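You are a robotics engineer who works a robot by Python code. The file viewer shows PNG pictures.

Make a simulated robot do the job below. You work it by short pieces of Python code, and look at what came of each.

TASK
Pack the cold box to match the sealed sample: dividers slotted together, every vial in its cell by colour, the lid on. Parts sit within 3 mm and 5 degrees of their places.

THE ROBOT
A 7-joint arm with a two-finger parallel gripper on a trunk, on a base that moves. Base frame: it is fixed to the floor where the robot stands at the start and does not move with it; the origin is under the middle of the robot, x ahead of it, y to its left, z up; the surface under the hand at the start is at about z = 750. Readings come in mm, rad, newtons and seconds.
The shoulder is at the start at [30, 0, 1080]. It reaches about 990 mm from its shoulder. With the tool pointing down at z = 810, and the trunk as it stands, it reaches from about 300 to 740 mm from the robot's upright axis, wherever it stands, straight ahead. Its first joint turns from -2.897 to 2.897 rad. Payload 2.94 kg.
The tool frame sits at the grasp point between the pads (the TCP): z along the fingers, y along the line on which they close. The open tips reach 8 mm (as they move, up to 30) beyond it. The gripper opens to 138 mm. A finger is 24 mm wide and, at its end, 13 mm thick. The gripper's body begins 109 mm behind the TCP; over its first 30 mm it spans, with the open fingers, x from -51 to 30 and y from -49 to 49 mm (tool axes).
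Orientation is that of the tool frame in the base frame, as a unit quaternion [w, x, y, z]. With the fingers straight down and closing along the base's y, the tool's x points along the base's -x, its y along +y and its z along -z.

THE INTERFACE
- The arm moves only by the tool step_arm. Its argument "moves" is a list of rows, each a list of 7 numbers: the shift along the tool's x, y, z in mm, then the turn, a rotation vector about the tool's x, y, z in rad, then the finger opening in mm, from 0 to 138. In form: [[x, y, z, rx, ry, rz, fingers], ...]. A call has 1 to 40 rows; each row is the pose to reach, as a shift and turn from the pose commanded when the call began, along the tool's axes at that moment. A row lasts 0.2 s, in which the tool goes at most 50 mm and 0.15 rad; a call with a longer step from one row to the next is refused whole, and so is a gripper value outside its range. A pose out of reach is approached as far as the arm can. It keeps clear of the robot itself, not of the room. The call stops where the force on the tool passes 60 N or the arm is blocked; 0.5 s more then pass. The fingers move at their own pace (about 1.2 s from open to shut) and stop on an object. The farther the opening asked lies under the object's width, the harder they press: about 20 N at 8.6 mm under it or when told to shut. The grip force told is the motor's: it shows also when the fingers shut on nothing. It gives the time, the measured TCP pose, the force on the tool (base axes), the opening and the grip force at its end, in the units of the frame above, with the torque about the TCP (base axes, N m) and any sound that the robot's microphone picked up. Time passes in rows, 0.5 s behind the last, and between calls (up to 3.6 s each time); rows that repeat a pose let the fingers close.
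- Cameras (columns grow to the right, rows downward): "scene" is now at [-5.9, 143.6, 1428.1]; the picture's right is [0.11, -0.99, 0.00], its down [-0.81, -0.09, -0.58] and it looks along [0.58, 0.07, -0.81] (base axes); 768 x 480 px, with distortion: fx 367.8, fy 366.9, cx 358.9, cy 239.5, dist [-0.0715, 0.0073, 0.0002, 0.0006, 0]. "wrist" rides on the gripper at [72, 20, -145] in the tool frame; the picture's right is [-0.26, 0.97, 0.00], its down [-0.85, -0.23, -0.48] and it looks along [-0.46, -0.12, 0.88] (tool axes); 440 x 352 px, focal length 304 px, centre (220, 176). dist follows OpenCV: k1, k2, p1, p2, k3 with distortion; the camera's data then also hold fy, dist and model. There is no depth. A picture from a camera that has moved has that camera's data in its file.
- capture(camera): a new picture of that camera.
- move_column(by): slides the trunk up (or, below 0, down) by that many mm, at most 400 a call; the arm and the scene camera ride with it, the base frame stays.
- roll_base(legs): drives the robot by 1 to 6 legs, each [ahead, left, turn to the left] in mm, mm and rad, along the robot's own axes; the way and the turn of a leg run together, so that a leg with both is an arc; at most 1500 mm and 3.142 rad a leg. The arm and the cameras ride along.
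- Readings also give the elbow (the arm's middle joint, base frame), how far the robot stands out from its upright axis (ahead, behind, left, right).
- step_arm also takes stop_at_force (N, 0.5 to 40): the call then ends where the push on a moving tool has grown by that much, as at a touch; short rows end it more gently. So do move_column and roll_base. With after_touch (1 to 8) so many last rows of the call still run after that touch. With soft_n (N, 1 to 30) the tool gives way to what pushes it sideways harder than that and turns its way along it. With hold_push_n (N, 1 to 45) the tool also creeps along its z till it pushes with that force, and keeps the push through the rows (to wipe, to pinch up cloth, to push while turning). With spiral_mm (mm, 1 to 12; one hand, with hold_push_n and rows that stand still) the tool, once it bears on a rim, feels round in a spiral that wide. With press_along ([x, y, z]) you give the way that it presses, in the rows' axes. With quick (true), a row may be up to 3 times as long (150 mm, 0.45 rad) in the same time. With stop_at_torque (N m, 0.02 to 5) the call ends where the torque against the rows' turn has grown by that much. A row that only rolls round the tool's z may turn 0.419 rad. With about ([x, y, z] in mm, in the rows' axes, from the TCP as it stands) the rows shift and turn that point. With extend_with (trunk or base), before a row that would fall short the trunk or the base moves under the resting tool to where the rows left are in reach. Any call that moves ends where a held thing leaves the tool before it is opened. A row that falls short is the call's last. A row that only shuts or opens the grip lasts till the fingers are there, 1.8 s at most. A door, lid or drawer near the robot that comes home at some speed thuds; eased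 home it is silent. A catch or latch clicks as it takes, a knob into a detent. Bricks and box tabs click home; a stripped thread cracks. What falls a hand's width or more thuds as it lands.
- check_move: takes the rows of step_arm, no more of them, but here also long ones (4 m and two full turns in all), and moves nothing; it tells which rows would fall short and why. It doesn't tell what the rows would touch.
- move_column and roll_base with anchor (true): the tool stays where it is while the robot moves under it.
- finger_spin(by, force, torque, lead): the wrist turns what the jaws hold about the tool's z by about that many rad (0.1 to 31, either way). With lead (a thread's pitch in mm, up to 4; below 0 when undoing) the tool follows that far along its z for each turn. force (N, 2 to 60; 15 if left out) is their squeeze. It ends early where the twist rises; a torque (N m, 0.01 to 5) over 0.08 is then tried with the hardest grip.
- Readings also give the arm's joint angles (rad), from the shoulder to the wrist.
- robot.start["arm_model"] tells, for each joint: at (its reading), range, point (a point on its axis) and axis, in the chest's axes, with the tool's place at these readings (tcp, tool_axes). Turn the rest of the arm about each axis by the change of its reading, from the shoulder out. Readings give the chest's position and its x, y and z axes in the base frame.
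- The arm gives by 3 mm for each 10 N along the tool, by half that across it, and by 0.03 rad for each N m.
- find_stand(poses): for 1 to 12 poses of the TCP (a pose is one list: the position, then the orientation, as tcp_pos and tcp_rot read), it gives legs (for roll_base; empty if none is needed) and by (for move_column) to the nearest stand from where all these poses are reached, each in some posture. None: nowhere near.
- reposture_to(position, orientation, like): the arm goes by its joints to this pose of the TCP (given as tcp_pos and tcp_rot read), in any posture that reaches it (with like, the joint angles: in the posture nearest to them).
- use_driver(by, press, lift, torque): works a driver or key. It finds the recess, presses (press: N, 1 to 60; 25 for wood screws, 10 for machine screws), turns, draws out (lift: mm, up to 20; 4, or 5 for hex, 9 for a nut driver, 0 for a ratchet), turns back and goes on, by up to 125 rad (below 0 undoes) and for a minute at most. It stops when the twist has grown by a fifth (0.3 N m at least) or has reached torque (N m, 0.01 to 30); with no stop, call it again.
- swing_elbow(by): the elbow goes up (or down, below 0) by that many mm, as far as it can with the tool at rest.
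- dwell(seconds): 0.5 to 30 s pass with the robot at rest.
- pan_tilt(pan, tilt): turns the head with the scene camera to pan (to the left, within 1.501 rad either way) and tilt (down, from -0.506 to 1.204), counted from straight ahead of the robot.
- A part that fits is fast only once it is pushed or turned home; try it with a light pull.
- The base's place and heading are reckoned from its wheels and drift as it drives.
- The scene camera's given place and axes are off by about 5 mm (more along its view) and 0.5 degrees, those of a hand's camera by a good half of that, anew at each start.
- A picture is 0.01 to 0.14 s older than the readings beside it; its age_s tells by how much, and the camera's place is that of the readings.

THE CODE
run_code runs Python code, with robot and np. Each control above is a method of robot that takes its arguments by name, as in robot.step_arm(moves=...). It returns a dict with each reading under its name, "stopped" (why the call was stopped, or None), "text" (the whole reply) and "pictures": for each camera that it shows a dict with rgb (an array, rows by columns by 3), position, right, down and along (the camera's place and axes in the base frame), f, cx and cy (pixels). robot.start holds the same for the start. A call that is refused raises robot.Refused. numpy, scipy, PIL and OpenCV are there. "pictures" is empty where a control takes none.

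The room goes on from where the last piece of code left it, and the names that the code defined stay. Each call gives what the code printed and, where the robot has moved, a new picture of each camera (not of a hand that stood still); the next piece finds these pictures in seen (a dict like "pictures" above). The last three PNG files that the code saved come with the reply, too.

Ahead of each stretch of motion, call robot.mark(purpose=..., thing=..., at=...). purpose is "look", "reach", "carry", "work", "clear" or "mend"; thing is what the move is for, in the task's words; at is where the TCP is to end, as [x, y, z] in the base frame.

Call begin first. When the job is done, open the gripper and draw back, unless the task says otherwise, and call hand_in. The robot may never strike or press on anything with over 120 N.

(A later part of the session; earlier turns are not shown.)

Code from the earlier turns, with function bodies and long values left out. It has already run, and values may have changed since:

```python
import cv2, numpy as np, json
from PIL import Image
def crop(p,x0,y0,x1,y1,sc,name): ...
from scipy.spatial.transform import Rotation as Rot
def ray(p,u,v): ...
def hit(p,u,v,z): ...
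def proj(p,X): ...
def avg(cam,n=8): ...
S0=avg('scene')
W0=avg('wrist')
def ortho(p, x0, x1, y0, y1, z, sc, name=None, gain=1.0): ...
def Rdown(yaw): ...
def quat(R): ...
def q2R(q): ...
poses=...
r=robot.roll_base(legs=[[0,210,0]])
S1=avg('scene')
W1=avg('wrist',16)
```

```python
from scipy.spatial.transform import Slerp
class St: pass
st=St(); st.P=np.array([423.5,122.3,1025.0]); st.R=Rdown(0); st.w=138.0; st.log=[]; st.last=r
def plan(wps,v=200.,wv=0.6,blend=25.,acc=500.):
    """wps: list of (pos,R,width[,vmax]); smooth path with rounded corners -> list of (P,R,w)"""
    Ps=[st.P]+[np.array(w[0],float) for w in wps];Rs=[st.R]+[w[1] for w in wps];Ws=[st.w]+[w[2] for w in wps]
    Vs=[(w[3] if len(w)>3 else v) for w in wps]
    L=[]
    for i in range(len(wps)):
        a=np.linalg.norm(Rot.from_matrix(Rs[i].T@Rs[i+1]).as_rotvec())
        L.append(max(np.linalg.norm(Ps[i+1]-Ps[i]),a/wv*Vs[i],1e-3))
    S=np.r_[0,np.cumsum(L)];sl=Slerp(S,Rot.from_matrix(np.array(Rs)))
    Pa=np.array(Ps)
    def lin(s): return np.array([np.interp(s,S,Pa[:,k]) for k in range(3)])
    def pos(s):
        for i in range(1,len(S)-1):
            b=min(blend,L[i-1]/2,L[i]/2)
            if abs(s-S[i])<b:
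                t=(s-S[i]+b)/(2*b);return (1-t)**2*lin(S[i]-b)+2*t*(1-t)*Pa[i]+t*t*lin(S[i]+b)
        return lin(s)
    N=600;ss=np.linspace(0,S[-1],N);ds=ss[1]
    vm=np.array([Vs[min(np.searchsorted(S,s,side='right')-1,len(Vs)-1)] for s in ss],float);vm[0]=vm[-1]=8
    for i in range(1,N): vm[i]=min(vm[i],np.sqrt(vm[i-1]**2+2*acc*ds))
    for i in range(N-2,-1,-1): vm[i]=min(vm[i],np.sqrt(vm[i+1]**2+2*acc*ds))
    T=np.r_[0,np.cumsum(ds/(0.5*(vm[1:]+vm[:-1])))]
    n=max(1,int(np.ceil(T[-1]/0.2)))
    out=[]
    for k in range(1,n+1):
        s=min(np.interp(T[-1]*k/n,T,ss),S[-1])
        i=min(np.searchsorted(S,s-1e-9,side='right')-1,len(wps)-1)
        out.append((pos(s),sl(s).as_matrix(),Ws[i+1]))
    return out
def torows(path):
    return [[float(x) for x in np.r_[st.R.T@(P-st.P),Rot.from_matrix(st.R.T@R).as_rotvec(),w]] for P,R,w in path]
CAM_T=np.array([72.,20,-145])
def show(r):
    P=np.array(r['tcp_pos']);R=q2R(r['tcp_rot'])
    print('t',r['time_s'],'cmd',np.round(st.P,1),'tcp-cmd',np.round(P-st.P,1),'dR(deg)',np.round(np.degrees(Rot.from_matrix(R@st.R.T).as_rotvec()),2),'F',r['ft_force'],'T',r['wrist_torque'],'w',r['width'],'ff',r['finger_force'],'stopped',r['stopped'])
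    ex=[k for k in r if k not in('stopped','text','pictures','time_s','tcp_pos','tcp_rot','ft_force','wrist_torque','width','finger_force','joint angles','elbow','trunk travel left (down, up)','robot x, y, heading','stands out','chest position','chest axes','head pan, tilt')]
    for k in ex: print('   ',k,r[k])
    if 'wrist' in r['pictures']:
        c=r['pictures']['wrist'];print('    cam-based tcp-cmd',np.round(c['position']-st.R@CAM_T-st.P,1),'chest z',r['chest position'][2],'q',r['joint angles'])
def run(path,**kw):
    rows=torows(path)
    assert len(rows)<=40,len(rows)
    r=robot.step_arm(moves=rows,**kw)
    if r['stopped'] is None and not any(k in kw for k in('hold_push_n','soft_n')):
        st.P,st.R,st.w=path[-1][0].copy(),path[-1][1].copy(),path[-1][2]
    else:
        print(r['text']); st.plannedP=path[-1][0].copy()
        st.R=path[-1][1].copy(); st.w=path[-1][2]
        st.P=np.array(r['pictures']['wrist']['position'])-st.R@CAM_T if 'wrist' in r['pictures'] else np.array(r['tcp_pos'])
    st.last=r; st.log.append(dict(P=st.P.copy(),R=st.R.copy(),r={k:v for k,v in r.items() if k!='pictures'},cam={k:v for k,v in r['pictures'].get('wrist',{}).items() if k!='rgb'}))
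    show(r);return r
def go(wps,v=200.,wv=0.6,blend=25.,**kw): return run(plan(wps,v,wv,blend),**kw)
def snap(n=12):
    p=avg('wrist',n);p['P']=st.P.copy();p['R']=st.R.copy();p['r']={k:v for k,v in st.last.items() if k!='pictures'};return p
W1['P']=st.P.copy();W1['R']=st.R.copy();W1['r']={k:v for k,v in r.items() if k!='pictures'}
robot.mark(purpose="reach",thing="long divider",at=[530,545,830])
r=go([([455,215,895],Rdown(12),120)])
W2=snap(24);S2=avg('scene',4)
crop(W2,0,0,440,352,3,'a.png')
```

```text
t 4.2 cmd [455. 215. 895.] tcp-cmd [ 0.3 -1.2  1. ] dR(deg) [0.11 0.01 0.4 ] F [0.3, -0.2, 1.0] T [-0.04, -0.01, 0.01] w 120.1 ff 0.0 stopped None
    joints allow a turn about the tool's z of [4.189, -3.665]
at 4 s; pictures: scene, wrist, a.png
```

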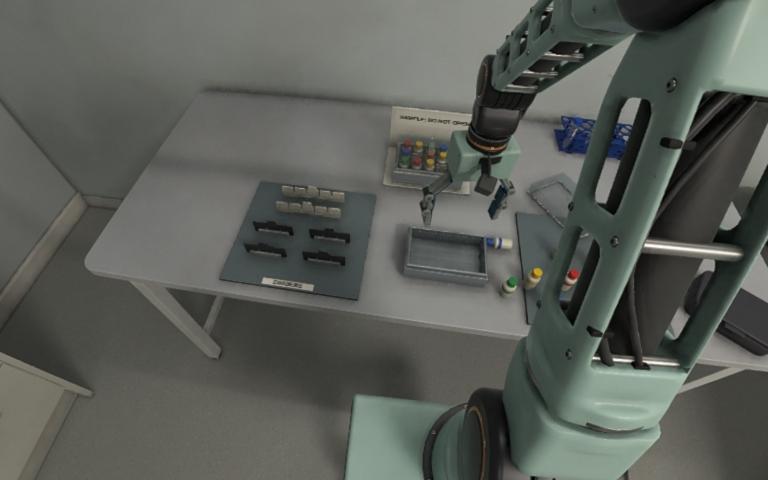

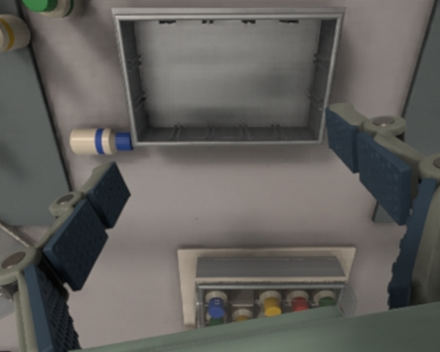

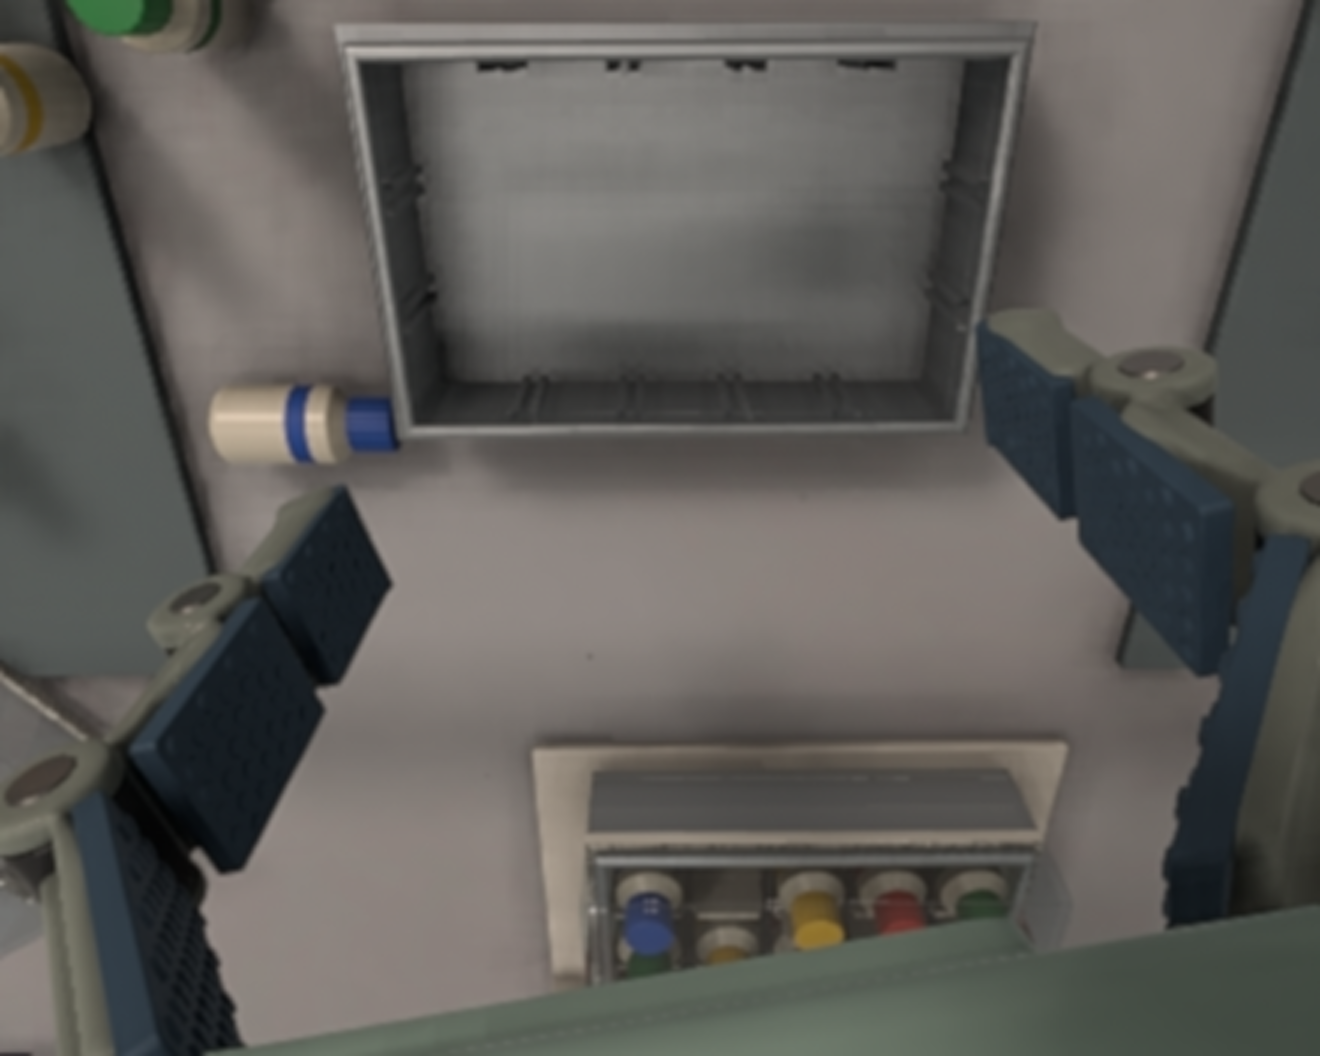

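```python
print(st.last['text']);print(list(st.last['pictures'].keys()))
print({k:v for k,v in W2.items() if k not in('rgb','rgbf','r')})
def cropg(p,x0,y0,x1,y1,sc,name,gain=1.0,lo=0,grid=10,pts=None,lines=None,sharp=0):
    src=p['rgbf'] if 'rgbf' in p else p['rgb'].astype(np.float32)
    if sharp: src=src+sharp*(src-cv2.GaussianBlur(src,(0,0),1.0))
    M=np.array([[1/sc,0,x0],[0,1/sc,y0]],float)
    im=cv2.warpAffine(src,M,(int((x1-x0)*sc),int((y1-y0)*sc)),flags=cv2.INTER_CUBIC|cv2.WARP_INVERSE_MAP)
    im=np.clip((im-lo)*gain,0,255).astype(np.uint8).copy()
    if grid:
        for x in range(int(np.ceil(x0/grid)*grid),int(x1),grid):
            c=int((x-x0)*sc);cv2.line(im,(c,0),(c,8),(0,255,255),1);cv2.putText(im,str(x),(c-10,20),0,0.35,(0,255,255),1)
        for y in range(int(np.ceil(y0/grid)*grid),int(y1),grid):
            c=int((y-y0)*sc);cv2.line(im,(0,c),(8,c),(0,255,255),1);cv2.putText(im,str(y),(10,c+4),0,0.35,(0,255,255),1)
    if pts is not None:
        for u,v in pts: cv2.circle(im,(int(round((u-x0)*sc)),int(round((v-y0)*sc))),2,(255,0,255),-1)
    if lines is not None:
        for l in lines:
            q=np.round((np.array(l)-[x0,y0])*sc*16).astype(np.int32);cv2.polylines(im,[q],False,(255,0,255),1,cv2.LINE_AA,4)
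    if name: Image.fromarray(im).save(name)
    return im
_=cropg(W2,105,0,235,155,8,'a.png',2.0,20,sharp=1)
_=cropg(W2,225,0,355,155,8,'b.png',2.0,20,sharp=1)
_=cropg(W1,215,0,385,130,8,'c.png',2.0,20,sharp=1)
```

```text
time_s: 4.2
tcp_pos: [455.3, 213.8, 896.0]
tcp_rot: [0.0, -0.108, 0.994, 0.001]
ft_force: [0.3, -0.2, 1.0]
wrist_torque: [-0.04, -0.01, 0.01]
width: 120.1
finger_force: 0.0
joint angles: [0.023, 0.377, 0.031, 2.023, -0.016, 0.744, -0.194]
elbow: [194.2, 208.1, 1401.1]
joints allow a turn about the tool's z of: [4.189, -3.665]
trunk travel left (down, up): [-300.0, 154.0]
robot x, y, heading: [-0.9, 212.3, 0.001]
stands out: [509.0, 283.0, 283.0, 283.0]
chest position: [-0.6, 210.7, 1080.5]
chest axes: [[1.0, 0.0042, 0.0001], [-0.0042, 1.0, 0.0002], [-0.0001, -0.0002, 1.0]]
head pan, tilt: [0.115, 0.951]
[]
{'position': array([ 380.7,  217.1, 1040.3]), 'right': array([0.0478, 0.9989, 0.0017]), 'down': array([ 0.8783, -0.0429,  0.4762]), 'along': array([ 0.4757, -0.0213, -0.8793]), 'f': 303.7, 'cx': 220.0, 'cy': 176.0, 'age_s': 0.04, 'sd': np.float32(4.485303), 'P': array([455., 215., 895.]), 'R': array([[-0.9781476 , -0.20791169,  0.        ],
       [-0.20791169,  0.9781476 ,  0.        ],
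       [-0.        ,  0.        , -1.        ]])}
at 4 s; pictures: a.png, b.png, c.png
```

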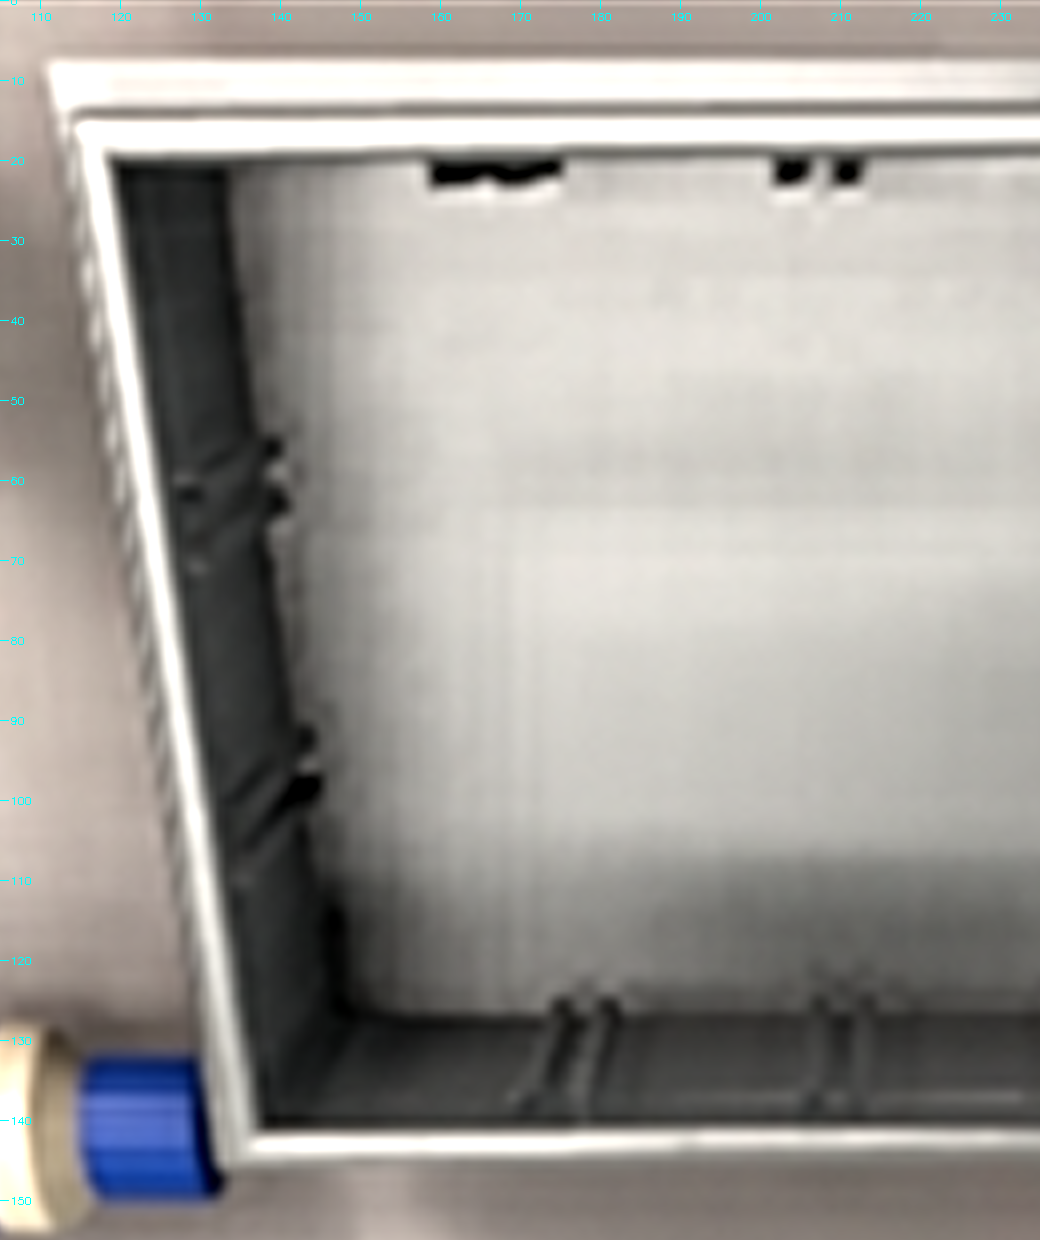

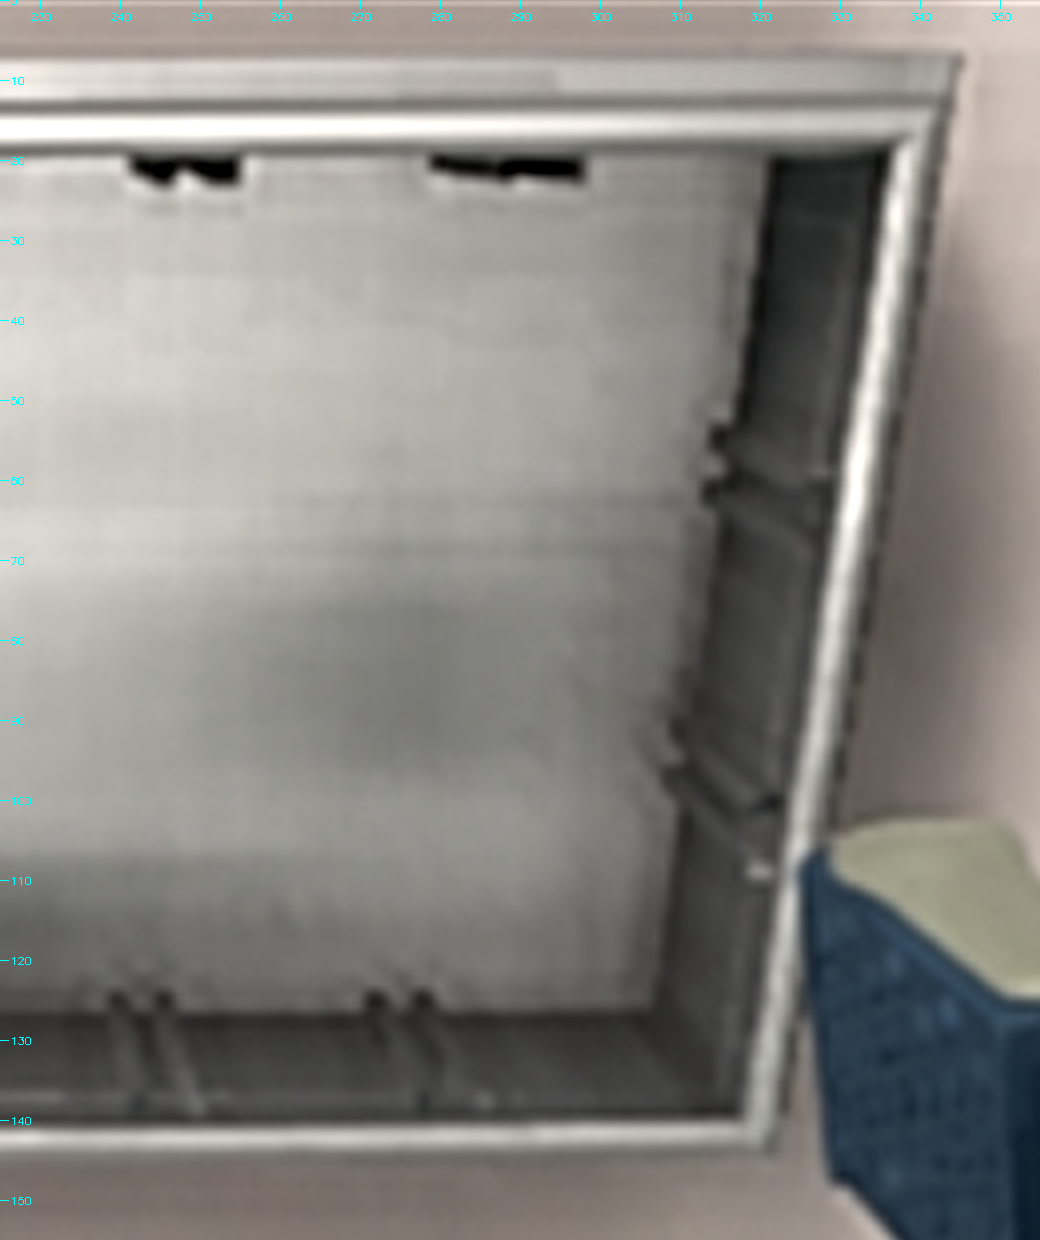

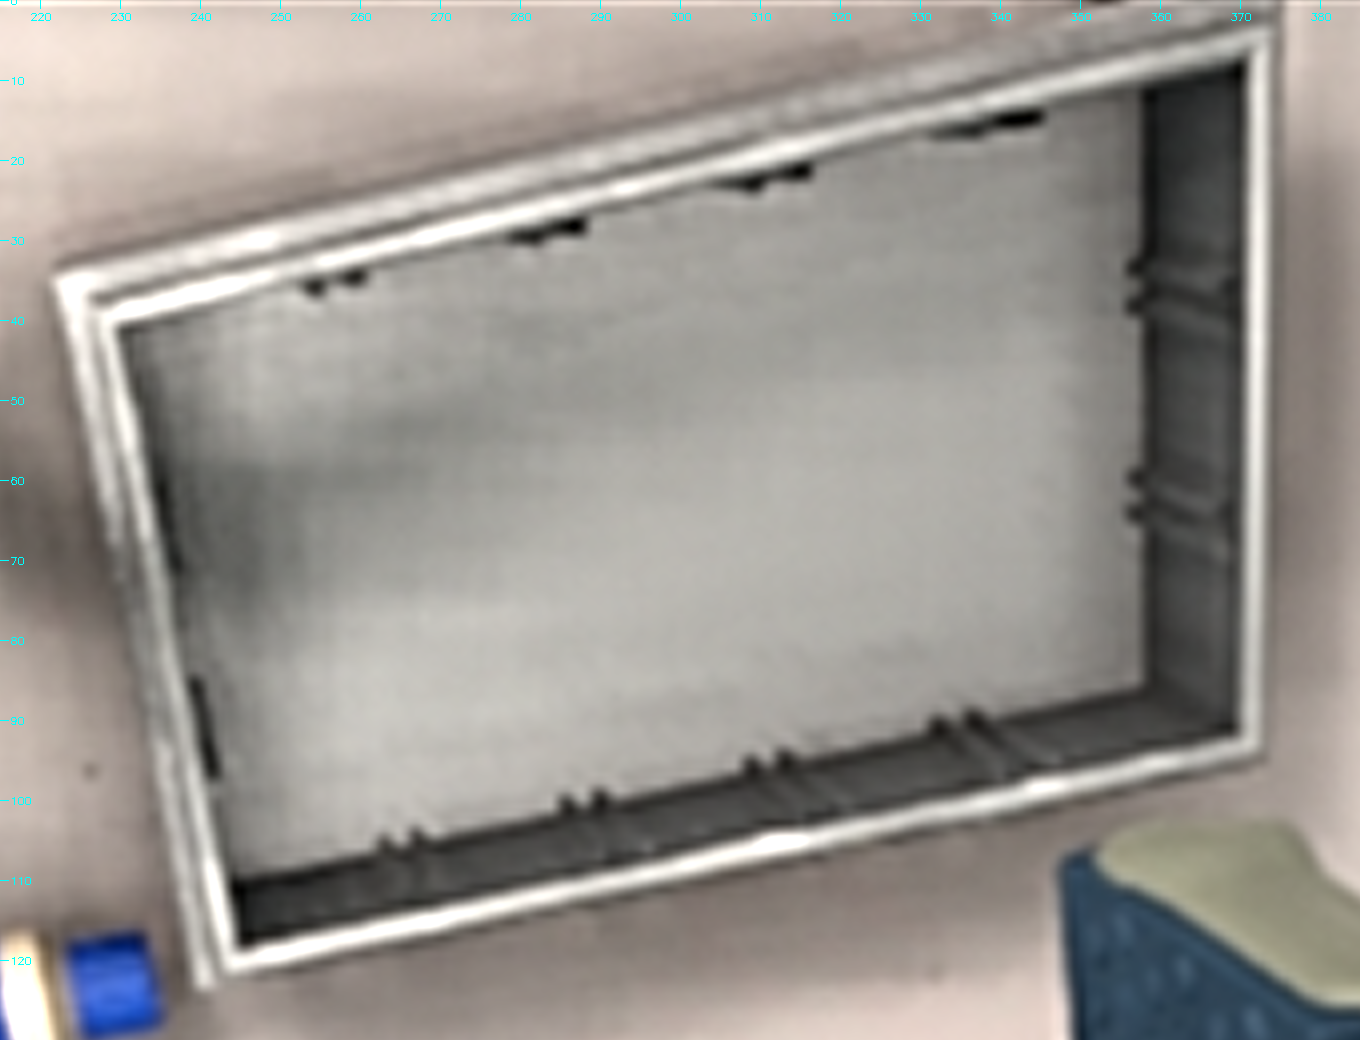

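```python
def tri(obs):
    A=np.zeros((3,3));b=np.zeros(3)
    for p,u,v in obs:
        d=ray(p,u,v);M=np.eye(3)-np.outer(d,d);A+=M;b+=M@np.array(p['position'])
    X=np.linalg.solve(A,b)
    return X,[np.round(proj(p,X)[0]-[u,v],1) for p,u,v in obs]
c2=[(118,19),(336.5,18),(137,141),(318,140)];c1=[(229.5,40.5),(370.7,7.5),(244.5,118.8),(369.7,91.8)]
for a,b in zip(c1,c2): print(tri([(W1,*a),(W2,*b)]))
for z in (785,790,795):
    print(z,[np.round(hit(W2,*b,z)[:2],1) for b in c2],[np.round(hit(W1,*b,z)[:2],1) for b in c1])
print('floor',tri([(W1,244.0,110),(W2,147,127.3)]),tri([(W1,358,86),(W2,306.5,126.3)]))
print('dots',tri([(W1,226.3,96.2),(W0,386.3,53.6)]),tri([(W1,283,173.8),(W2,196.6,218.8)]))
print('mat',tri([(W1,198.5,192.7),(W0,333.5,162)]))
# caps
caps0={'b1':(204.5,19.3),'r1':(266.3,42.0),'y1':(335.5,15.5),'r2':(184,78.8),'y2':(217.3,107.5),'y3':(279.7,104.2)}
caps1={'b1':(23.5,73.3),'r1':(87.5,93.7),'y1':(146,71.3),'r2':(19.3,125),'y2':(57.5,150.5),'y3':(114.3,147)}
for k in caps0: print(k,tri([(W0,*caps0[k]),(W1,*caps1[k])]))
# FK
am=robot.start['arm_model']
def fk(q):
    T=np.eye(4)
    for i in range(7):
        a=np.array(am['axis'][i]);a/=np.linalg.norm(a);pt=np.array(am['point'][i])
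        Rj=Rot.from_rotvec(a*(q[i]-am['at'][i])).as_matrix();Ti=np.eye(4);Ti[:3,:3]=Rj;Ti[:3,3]=pt-Rj@pt;T=T@Ti
    return T[:3,:3]@np.array(am['tcp'])+T[:3,3],T[:3,:3]@np.array(am['tool_axes']).T
def fkb(r):
    P,R=fk(r['joint angles']);C=np.array(r['chest axes']).T
    return C@P+np.array(r['chest position']),C@R
def camR(p): return np.stack([p['right'],p['down'],p['along']],1)
W0['r']=robot.start
for p in (W0,W1,W2):
    P,R=fkb(p['r']);print(np.round(P,1),p['r']['tcp_pos'],np.round(R.T@(p['position']-P),2),np.round(R.T@camR(p),4).tolist())
```

```text
(array([381.90035382, 145.0409852 , 797.7983629 ]), [array([-0., -0.]), array([-0., -0.])])
(array([389.0744074 , 299.84874006, 796.7129379 ]), [array([ 0.3, -0.4]), array([-0.5,  0.6])])
(array([475.36182499, 141.38419851, 795.70937062]), [array([-0. , -0.1]), array([0. , 0.1])])
(array([483.1287938 , 298.1172416 , 791.86185286]), [array([0.3, 0.2]), array([-0.3, -0.4])])
785 [array([382. , 141.2]), array([389.1, 304.2]), array([479.4, 138.1]), array([486.4, 300.7])] [array([382.9, 145.1]), array([390.6, 304.4]), array([479. , 141.4]), array([485.1, 300.6])]
790 [array([381.9, 142.7]), array([388.9, 302.5]), array([477.5, 139.6]), array([484.3, 299. ])] [array([382.5, 145.1]), array([390.1, 302.3]), array([477.3, 141.4]), array([483.4, 298.6])]
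795 [array([381.9, 144.2]), array([388.8, 300.8]), array([475.6, 141.2]), array([482.2, 297.4])] [array([382.1, 145.1]), array([389.6, 300.2]), array([475.7, 141.4]), array([481.7, 296.5])]
floor (array([474.09258545, 143.39677386, 763.49500531]), [array([0.1, 0.1]), array([-0.1, -0.2])]) (array([482.48384282, 296.68115178, 758.59903626]), [array([-0., -0.]), array([0., 0.])])
dots (array([451.87052418, 124.38355804, 756.48865977]), [array([0.1, 0.4]), array([-0. , -0.5])]) (array([591.90136654, 179.97874264, 752.0223904 ]), [array([0.1, 0.1]), array([-0.1, -0.2])])
mat (array([586.65125424,  44.53978475, 760.61384496]), [array([0.1, 0.3]), array([-0.1, -0.3])])
b1 (array([354.0431555 , -84.88982382, 818.28812822]), [array([-0.1, -0.3]), array([0.1, 0.2])])
r1 (array([392.61353128, -27.33135651, 816.10599125]), [array([0.1, 0.3]), array([-0.1, -0.3])])
y1 (array([386.81457166,  46.81569385, 814.77476855]), [array([0.1, 0.4]), array([-0.1, -0.3])])
r2 (array([ 405.69516363, -124.26809976,  816.68808547]), [array([0.1, 0.3]), array([-0.1, -0.3])])
y2 (array([447.7309095 , -96.8283161 , 815.92325904]), [array([0.1, 0.5]), array([-0.2, -0.5])])
y3 (array([462.33767524, -25.041707  , 816.40694481]), [array([ 0., -0.]), array([ 0., -0.])])
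[ 423.9  -87.2 1025.5] [423.4, -88.2, 1024.0] [  72.07   18.72 -144.47] [[-0.2634, -0.8484, -0.4592], [0.9648, -0.2327, -0.1233], [-0.0022, -0.4754, 0.8797]]
[ 423.8  124.7 1025.5] [423.1, 124.3, 1025.9] [  72.22   18.15 -144.4 ] [[-0.2628, -0.8483, -0.4598], [0.9649, -0.2307, -0.1256], [0.0005, -0.4767, 0.8791]]
[454.7 214.2 895.7] [455.3, 213.8, 896.0] [  72.     18.8  -144.42] [[-0.2604, -0.8479, -0.4618], [0.9655, -0.2293, -0.1236], [-0.0011, -0.4781, 0.8783]]
at 4 s; pictures: none, as the robot has not moved
```

```python
def run(path,**kw):
    rows=torows(path)
    assert len(rows)<=40,len(rows)
    r=robot.step_arm(moves=rows,**kw)
    c=robot.capture(camera='wrist')['pictures']['wrist']
    if r['stopped'] is None and not any(k in kw for k in('hold_push_n','soft_n')):
        st.P,st.R,st.w=path[-1][0].copy(),path[-1][1].copy(),path[-1][2]
    else:
        print(r['text']); st.plannedP=path[-1][0].copy()
        st.R=path[-1][1].copy(); st.w=path[-1][2]
        st.P=fkb(r)[0]
    st.last=r; st.log.append(dict(P=st.P.copy(),R=st.R.copy(),r={k:v for k,v in r.items() if k!='pictures'},cam={k:v for k,v in c.items() if k!='rgb'}))
    show(r,c);return r
def show(r,c):
    P=np.array(r['tcp_pos']);R=q2R(r['tcp_rot']);Pf,Rf=fkb(r)
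    dg=lambda R:np.round(np.degrees(Rot.from_matrix(R@st.R.T).as_rotvec()),2)
    print('t',r['time_s'],'cmd',np.round(st.P,1),'tcp-cmd',np.round(P-st.P,1),dg(R),'fk-cmd',np.round(Pf-st.P,1),dg(Rf),'cam-cmd',np.round(c['position']-st.R@CAM_T-st.P,1),dg(camR(c)@CAM_R.T))
    print('   F',r['ft_force'],'T',r['wrist_torque'],'w',r['width'],'ff',r['finger_force'],'stopped',r['stopped'],'chest z',r['chest position'][2],'q',r['joint angles'])
    ex=[k for k in r if k not in('stopped','text','pictures','time_s','tcp_pos','tcp_rot','ft_force','wrist_torque','width','finger_force','joint angles','elbow','trunk travel left (down, up)','robot x, y, heading','stands out','chest position','chest axes','head pan, tilt',"joints allow a turn about the tool's z of")]
    for k in ex: print('   ',k,r[k])
CAM_T=np.array([72.1,18.6,-144.4])
CAM_R=Rot.from_matrix(np.array([fkb(p['r'])[1].T@camR(p) for p in (W0,W1,W2)])).mean().as_matrix()
# commanded pose in the reported frame (base turned 0.24 deg when it rolled)
st.R=Rdown(12.24); st.P=np.array([454.8,214.6,895.6])
r=go([([503,445,893],Rdown(62),90)],wv=0.65)
W3=snap(24);S3=avg('scene',4)
crop(W3,0,0,440,352,3,'a.png')
```

```text
t 6.4 cmd [503. 445. 893.] tcp-cmd [0.9 2.9 0.4] [-0.28  0.24  0.16] fk-cmd [ 0.   4.  -0.9] [-0.24  0.14  0.16] cam-cmd [-0.2  4.4 -1.7] [-0.27  0.24  0.26]
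   F [0.6, -0.5, -0.5] T [0.01, 0.0, 0.0] w 89.9 ff 0.0 stopped None chest z 1080.5 q [-0.269, 0.63, 0.269, 1.627, -0.202, 0.916, -0.468]
at 6 s; pictures: scene, wrist, a.png
```

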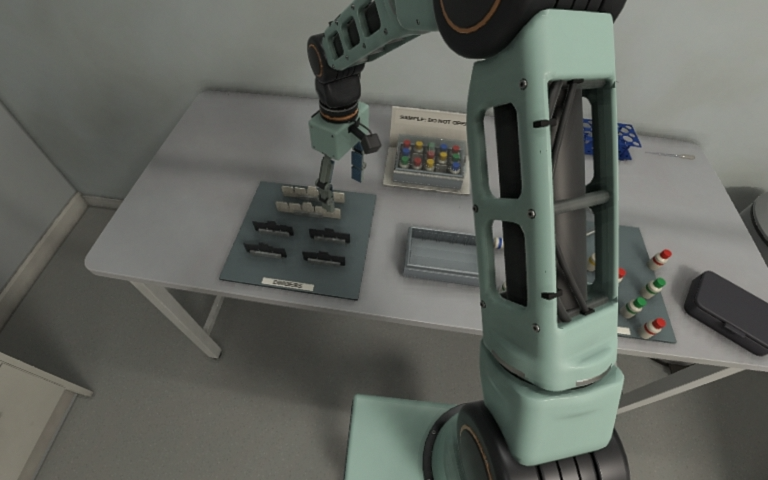

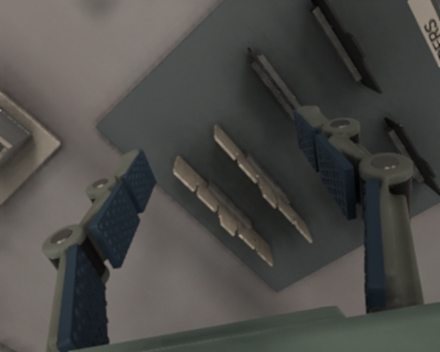

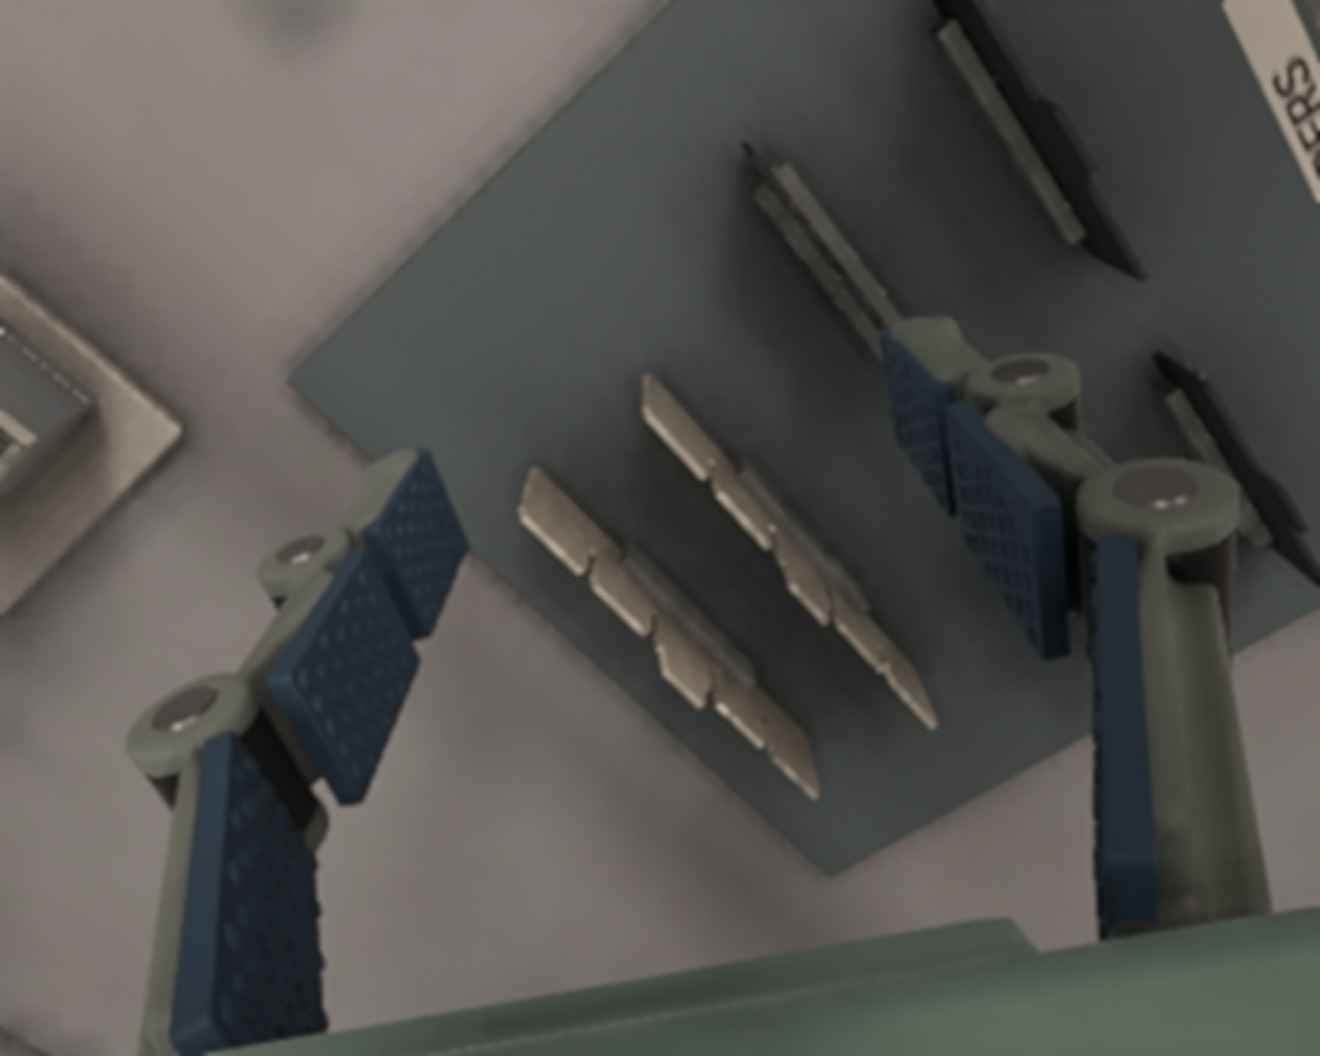

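```python
def toolcam(T=None,Rm=None):
    T=CAM_T if T is None else T;Rm=CAM_R if Rm is None else Rm
    return dict(position=T,right=Rm[:,0],down=Rm[:,1],along=Rm[:,2],f=303.7,cx=220.,cy=176.)
def hitpl(p,u,v,n,d):
    r_=ray(p,u,v);o=np.array(p['position'],float);n=np.array(n,float)
    return o+r_*(d-n@o)/(n@r_)
tc=toolcam()
k=lambda a,b:((a+.5)/3-.5,(b+.5)/3-.5)
for w,pts in ((138.2,[(283,518),(338,617),(1047,323),(1053,448)]),(120.1,[(343,487),(391,583),(981,322),(988,441)]),(89.9,[(425,450),(467,544),(884,334),(892,443)])):
    print(w,[np.round(hitpl(tc,*k(*q),[0,1,0],s*w/2),1) for q,s in zip(pts,(-1,-1,1,1))])
    print('   x=12:',[np.round(hitpl(tc,*k(*q),[1,0,0],s*12),1) for q,s in zip(pts,(1,-1,1,-1))])
_=cropg(W3,165,115,325,275,7,'a.png',2.0,20,sharp=0.7)
_=cropg(S1,268,178,352,225,15,'b.png',1.6,20,sharp=0.7)
_=cropg(S1,238,215,355,272,11,'c.png',2.5,0,sharp=0.7)
```

```text
138.2 [array([ 14.7, -69.1,   4.4]), array([ -8.5, -69.1,   5.2]), array([15.2, 69.1,  3.5]), array([-8.6, 69.1,  4.9])]
   x=12: [array([ 12. , -73.3,  11.5]), array([-12. , -72.9,  11.6]), array([12. , 71.9, 11.8]), array([-12. ,  71.2,  11.2])]
120.1 [array([ 14.5, -60. ,  13. ]), array([ -8.2, -60. ,  13.5]), array([16.3, 60. ,  8.7]), array([-8. , 60. , 12.4])]
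   x=12: [array([ 12. , -63.5,  19.9]), array([-12. , -63.8,  21. ]), array([12. , 63.3, 20.5]), array([-12. ,  62.1,  20.2])]
89.9 [array([ 14.9, -45. ,  20.8]), array([ -7.6, -45. ,  21.7]), array([16.1, 45. , 15.7]), array([-10.6,  45. ,  26.7])]
   x=12: [array([ 12. , -48.2,  29.2]), array([-12. , -48.4,  30.8]), array([12. , 46.9, 27.5]), array([-12. ,  45.4,  29.5])]
at 6 s; pictures: a.png, b.png, c.png
```

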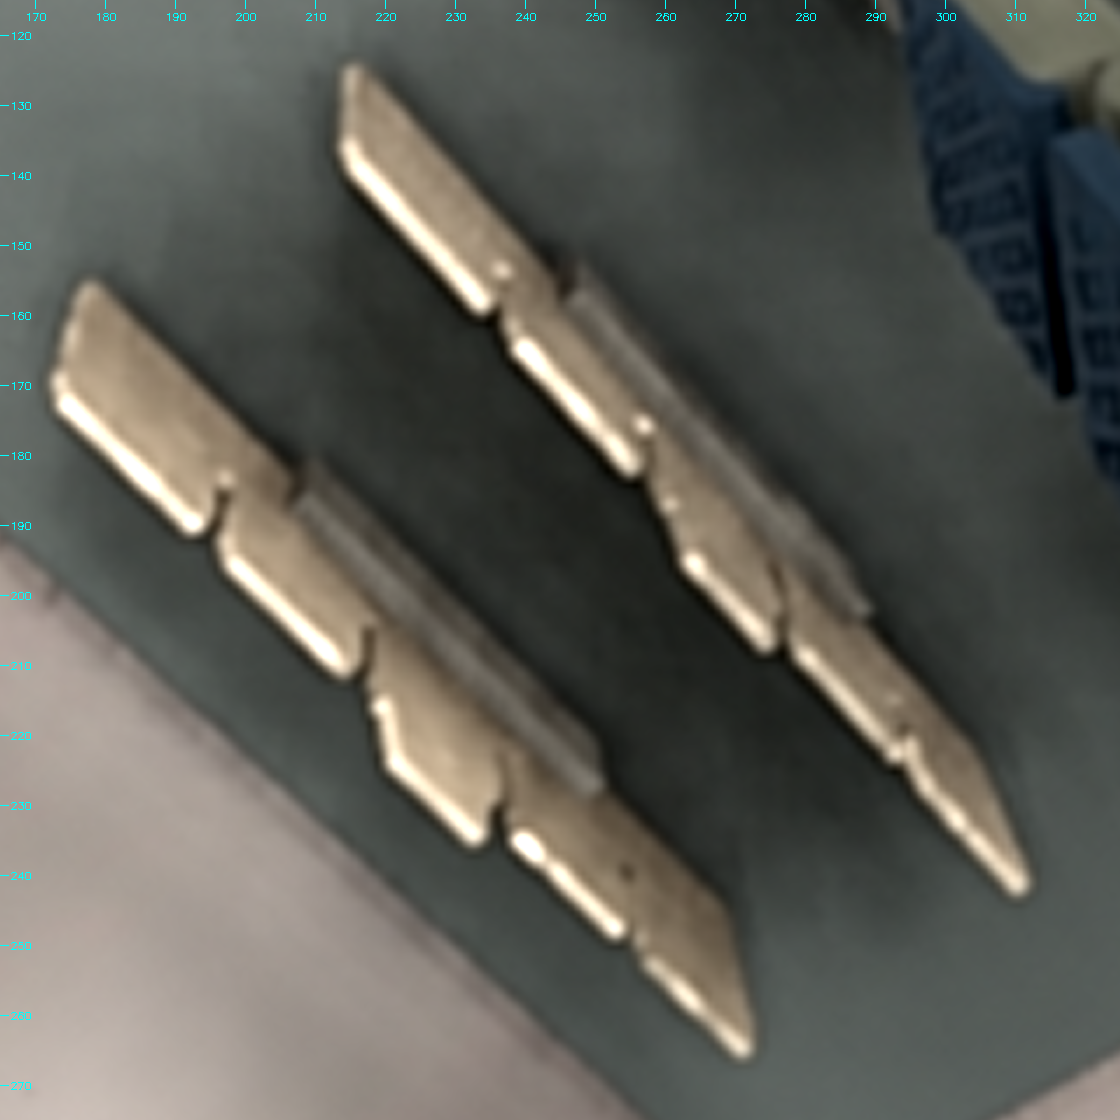

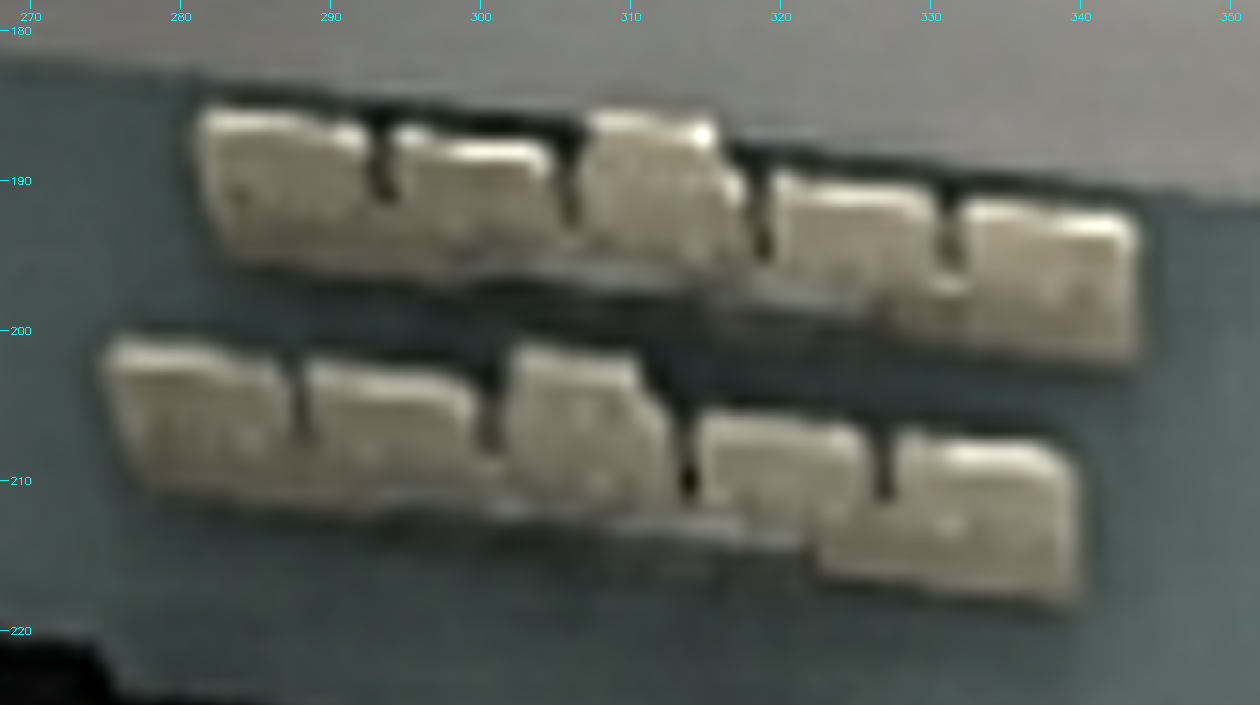

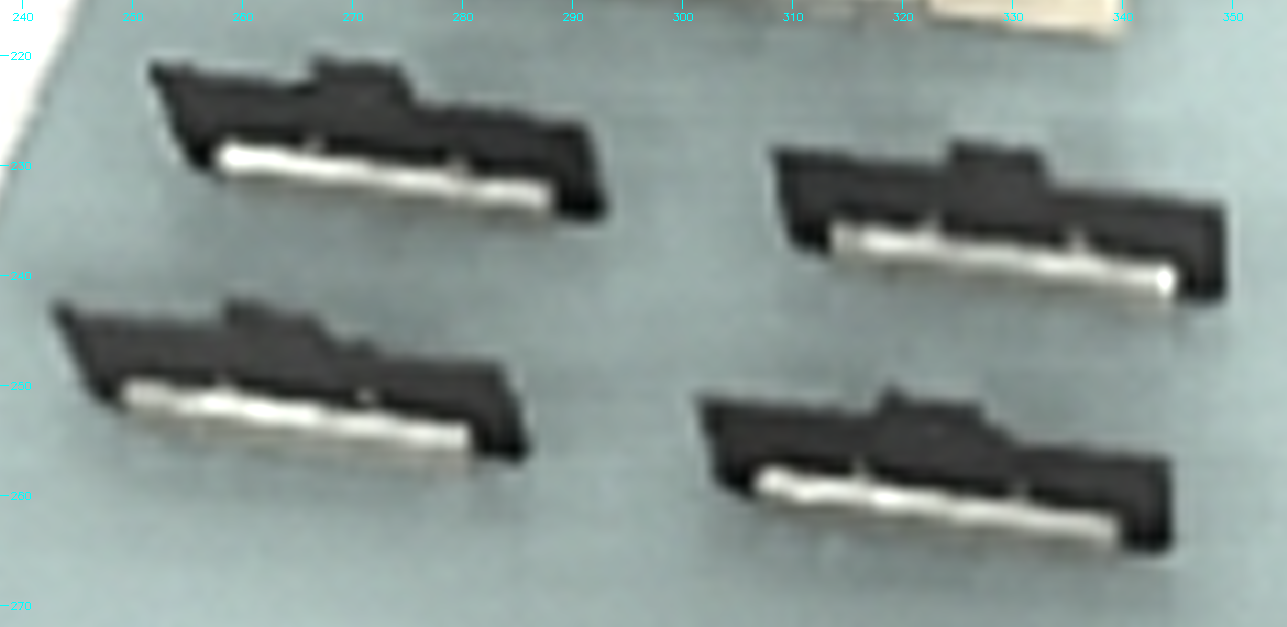

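```python
def patches(items,name,half=8,sc=14,cols=6,gain=None):
    tiles=[]
    for lab,p,u,v in items:
        u0,v0=int(round(u)),int(round(v))
        src=p['rgbf'][max(0,v0-half):v0+half,max(0,u0-half):u0+half];lo,hi=np.percentile(src,[1,99])
        im=cropg(p,u0-half,v0-half,u0+half,v0+half,sc,None,230/max(hi-lo,10),lo-3,grid=0,pts=[(u,v)])
        cv2.putText(im,f'{lab} {u:.1f},{v:.1f}',(3,12),0,0.4,(0,255,255),1);tiles.append(im)
    while len(tiles)%cols: tiles.append(np.zeros_like(tiles[0]))
    Image.fromarray(np.vstack([np.hstack(tiles[i:i+cols]) for i in range(0,len(tiles),cols)])).save(name)
def gray(p): return p['rgbf'].mean(2).astype(np.float32)
from scipy.ndimage import map_coordinates,gaussian_filter1d
def edgepts(img,a,b,rng=3.,step=1.5,mode='grad',trim=0.0):
    a=np.array(a,float);b=np.array(b,float);L=np.linalg.norm(b-a);t=(b-a)/L;n=np.array([-t[1],t[0]])
    ss=np.arange(trim,L-trim,step);ds=np.arange(-rng,rng+.01,0.1)
    X=a[None,None]+ss[:,None,None]*t+ds[None,:,None]*n
    pr=map_coordinates(img,[X[...,1],X[...,0]],order=3,mode='nearest')
    pr=gaussian_filter1d(pr,1.0,axis=0,mode='nearest')
    if mode in('grad','+','-'):
        g=gaussian_filter1d(pr,4,axis=1,order=1,mode='nearest')
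        if mode=='grad':
            m=g.mean(0);g=g*np.sign(m[np.argmax(abs(m))])
        elif mode=='-': g=-g
    elif mode=='ridge': g=gaussian_filter1d(pr,5,axis=1,mode='nearest')
    elif mode=='valley': g=-gaussian_filter1d(pr,5,axis=1,mode='nearest')
    j=g.argmax(1);ok=(j>1)&(j<len(ds)-2)&(X[:,len(ds)//2,0]>1)&(X[:,len(ds)//2,1]>1)&(X[:,len(ds)//2,0]<img.shape[1]-2)
    return (a+ss[:,None]*t+ds[j][:,None]*n)[ok]
def fitline(P):
    w=np.ones(len(P))
    for _ in range(8):
        c=(P*w[:,None]).sum(0)/w.sum();u,s_,vt=np.linalg.svd((P-c)*np.sqrt(w)[:,None],full_matrices=False);n=vt[1];e=(P-c)@n;w=1/(1+(e/0.3)**2)
    return np.r_[n,-n@c]
def inter(l1,l2):
    x=np.cross(l1,l2);return x[:2]/x[2]
def rimcorners(p,cs,rng=2.5):
    g=gray(p);ls=[fitline(edgepts(g,cs[i],cs[(i+1)%4],rng,mode='ridge',trim=4)) for i in range(4)]
    return np.array([inter(ls[i-1],ls[i]) for i in range(4)])
rimW2=rimcorners(W2,[(116,17),(339,15.7),(320,142),(135,143)]);rimW1=rimcorners(W1,[(227.8,39.3),(372.3,5.5),(371.2,93),(243.3,120.5)])
print(rimW2,rimW1)
# guess scene pixels by projection
X_={'mA':[612,387,755],'mB':[622,686,755],'mC':[328,695,755],'mD':[319,397,755],'cA':[641,154,753],'cB':[648,372,753],'vA':[596,44,755],'vB':[585,-254,755],'vC':[304,55,755]}
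it=[]
for k_,X in X_.items():
    for nm,p in (('S0',S0),('S1',S1)):
        u,v=proj(p,X)[0];it.append((k_+nm,p,u,v))
it+=[('mAW3',W3,96.3,126.7),('mBW3',W3,277,291.5),('mAW2',W2,373,222),('cAW1',W1,271,200.5),('cAW2',W2,177.5,249),('cBW2',W2,355.5,247.5),('cBW3',W3,60.5,143),('vAW0',W0,333.5,162),('vAW1',W1,198.5,192.7),('vBW0',W0,146,198.5)]
patches(it,'a.png')
```

```text
[[116.2462496   16.71890208]
 [339.05572157  15.26317321]
 [319.2219685  141.70060964]
 [135.28084735 143.2037888 ]] [[227.87251752  39.31561766]
 [372.6039427    4.16785852]
 [371.56258521  93.03777731]
 [243.39645611 120.46463674]]
at 6 s; pictures: a.png
```

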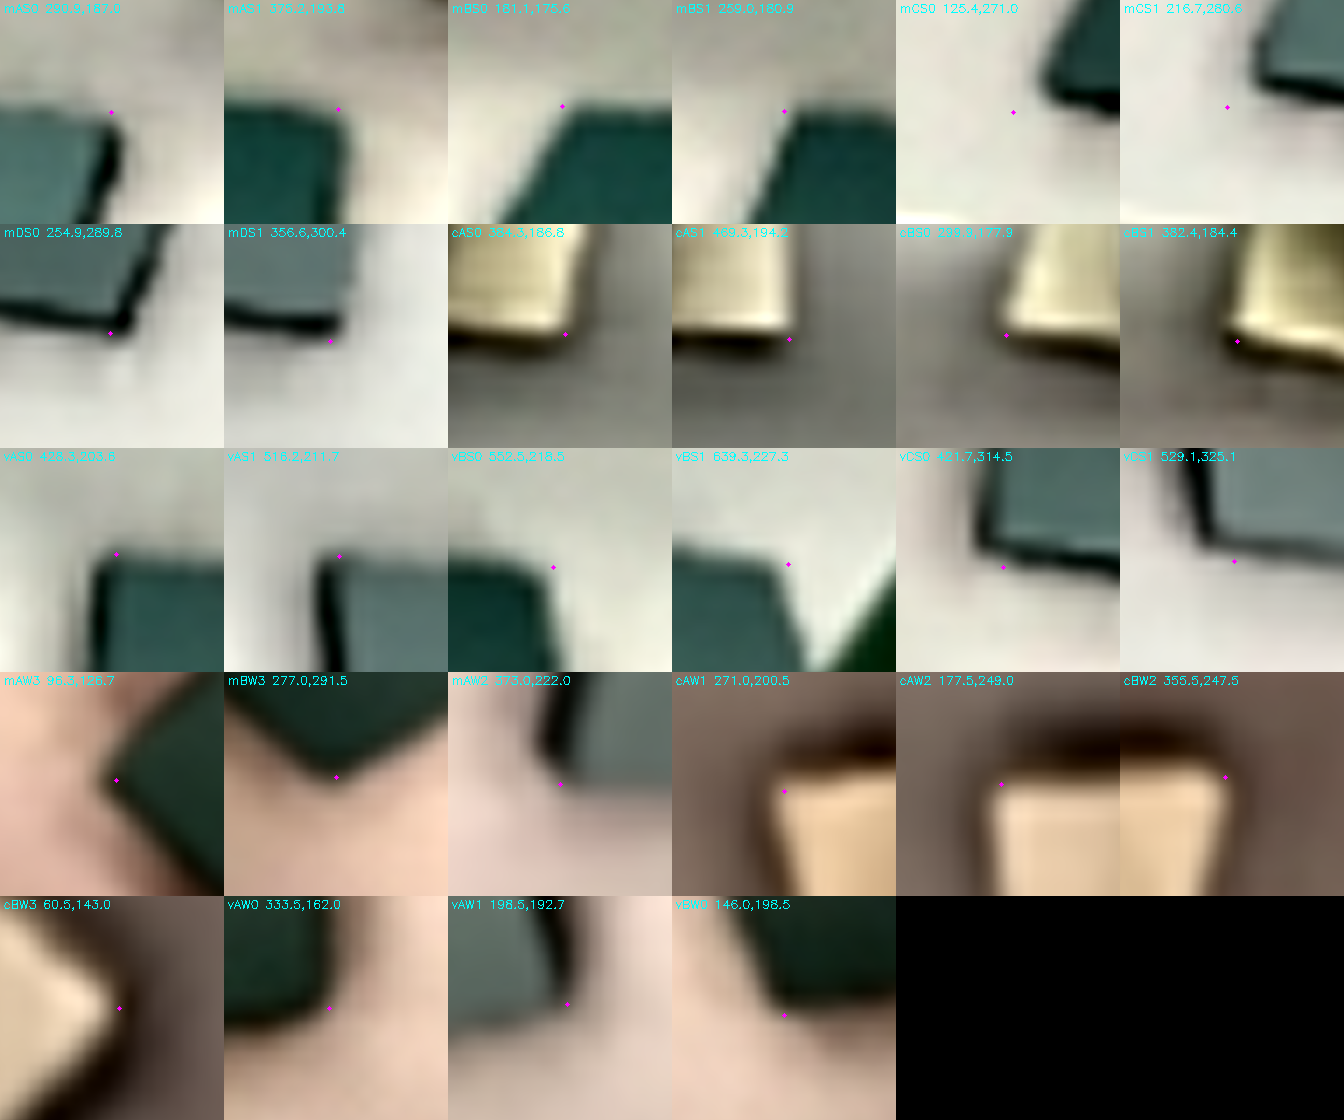

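```python
from scipy.optimize import least_squares
from scipy import ndimage as ndi
def chroma(p,col):
    im=p['rgbf'];R_,G_,B_=im[...,0],im[...,1],im[...,2];s_=im.sum(2)+15
    return {'R':(R_-np.maximum(G_,B_))/s_,'G':(G_-np.maximum(R_,B_))/s_,'B':(B_-np.maximum(R_,G_))/s_,'Y':(np.minimum(R_,G_)-B_)/s_}[col]
def capblob(p,col,uv,rad):
    c=chroma(p,col);u,v=uv;h=int(rad*2.2)+3;u0,v0=int(u)-h,int(v)-h
    if u<rad or v<rad or u>c.shape[1]-rad or v>c.shape[0]-rad: return None
    sc=4;M=np.array([[1/sc,0,u0],[0,1/sc,v0]],float)
    q=cv2.warpAffine(c,M,(2*h*sc,2*h*sc),flags=cv2.INTER_LINEAR|cv2.WARP_INVERSE_MAP)
    yy,xx=np.mgrid[:q.shape[0],:q.shape[1]];d=np.hypot(xx/sc+u0-u,yy/sc+v0-v)
    pk=np.percentile(q[d<rad*0.9],75);bg={'Y':0.04}.get(col,-0.02)
    if pk<0.09: return None
    m=q>(pk+bg)/2
    kk=int(rad*sc*0.6)*2+1;m=cv2.morphologyEx(m.astype(np.uint8),cv2.MORPH_OPEN,cv2.getStructuringElement(cv2.MORPH_ELLIPSE,(kk,kk)))
    lab,n=ndi.label(m)
    if n==0: return None
    cs=np.array(ndi.center_of_mass(m,lab,range(1,n+1)))[:,::-1]/sc+[u0,v0];i=np.argmin(np.linalg.norm(cs-[u,v],axis=1))
    return cs[i],np.sqrt((lab==i+1).sum()/np.pi)/sc
vs0={'G1':(404.8,271.7),'Y1':(430.3,263),'B1':(445.8,287.5),'R1':(468,264),'Y3':(465.2,235.5),'Y2':(500.4,244.5),'B2':(499,283.7),'R2':(516.2,263),'G2':(531.8,292),'R3':(549,313),'G3':(556.3,272.7),'R4':(568.4,244.3)}
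OBS=[]  # (picture name, point name, u, v, sigma)
PICS={'S0':S0,'S1':S1,'S3':S3,'W0':W0,'W1':W1,'W2':W2,'W3':W3}
PT={k_:np.array(v,float) for k_,v in X_.items()}
it=[]
for k_,uv in vs0.items():
    X=hit(S0,*uv,807);PT[k_]=X
    for nm in ('S0','S1','S3','W0','W1'):
        p=PICS[nm];XX=X+([-5,0,0] if nm[0]=='W' else 0);uv_=proj(p,XX)[0];rad=9*p['f']/np.linalg.norm(XX-p['position'])
        b=capblob(p,k_[0],uv_,rad)
        if b is not None and 0.85<b[1]/rad<1.6 and np.linalg.norm(b[0]-uv_)<rad*1.2:
            OBS.append((nm,k_,*b[0],0.35));it.append((k_+nm+' %.2f'%(b[1]/rad),p,*b[0]))
patches(it,'a.png',half=12,sc=7,cols=9)
```

```text
at 6 s; pictures: a.png
```

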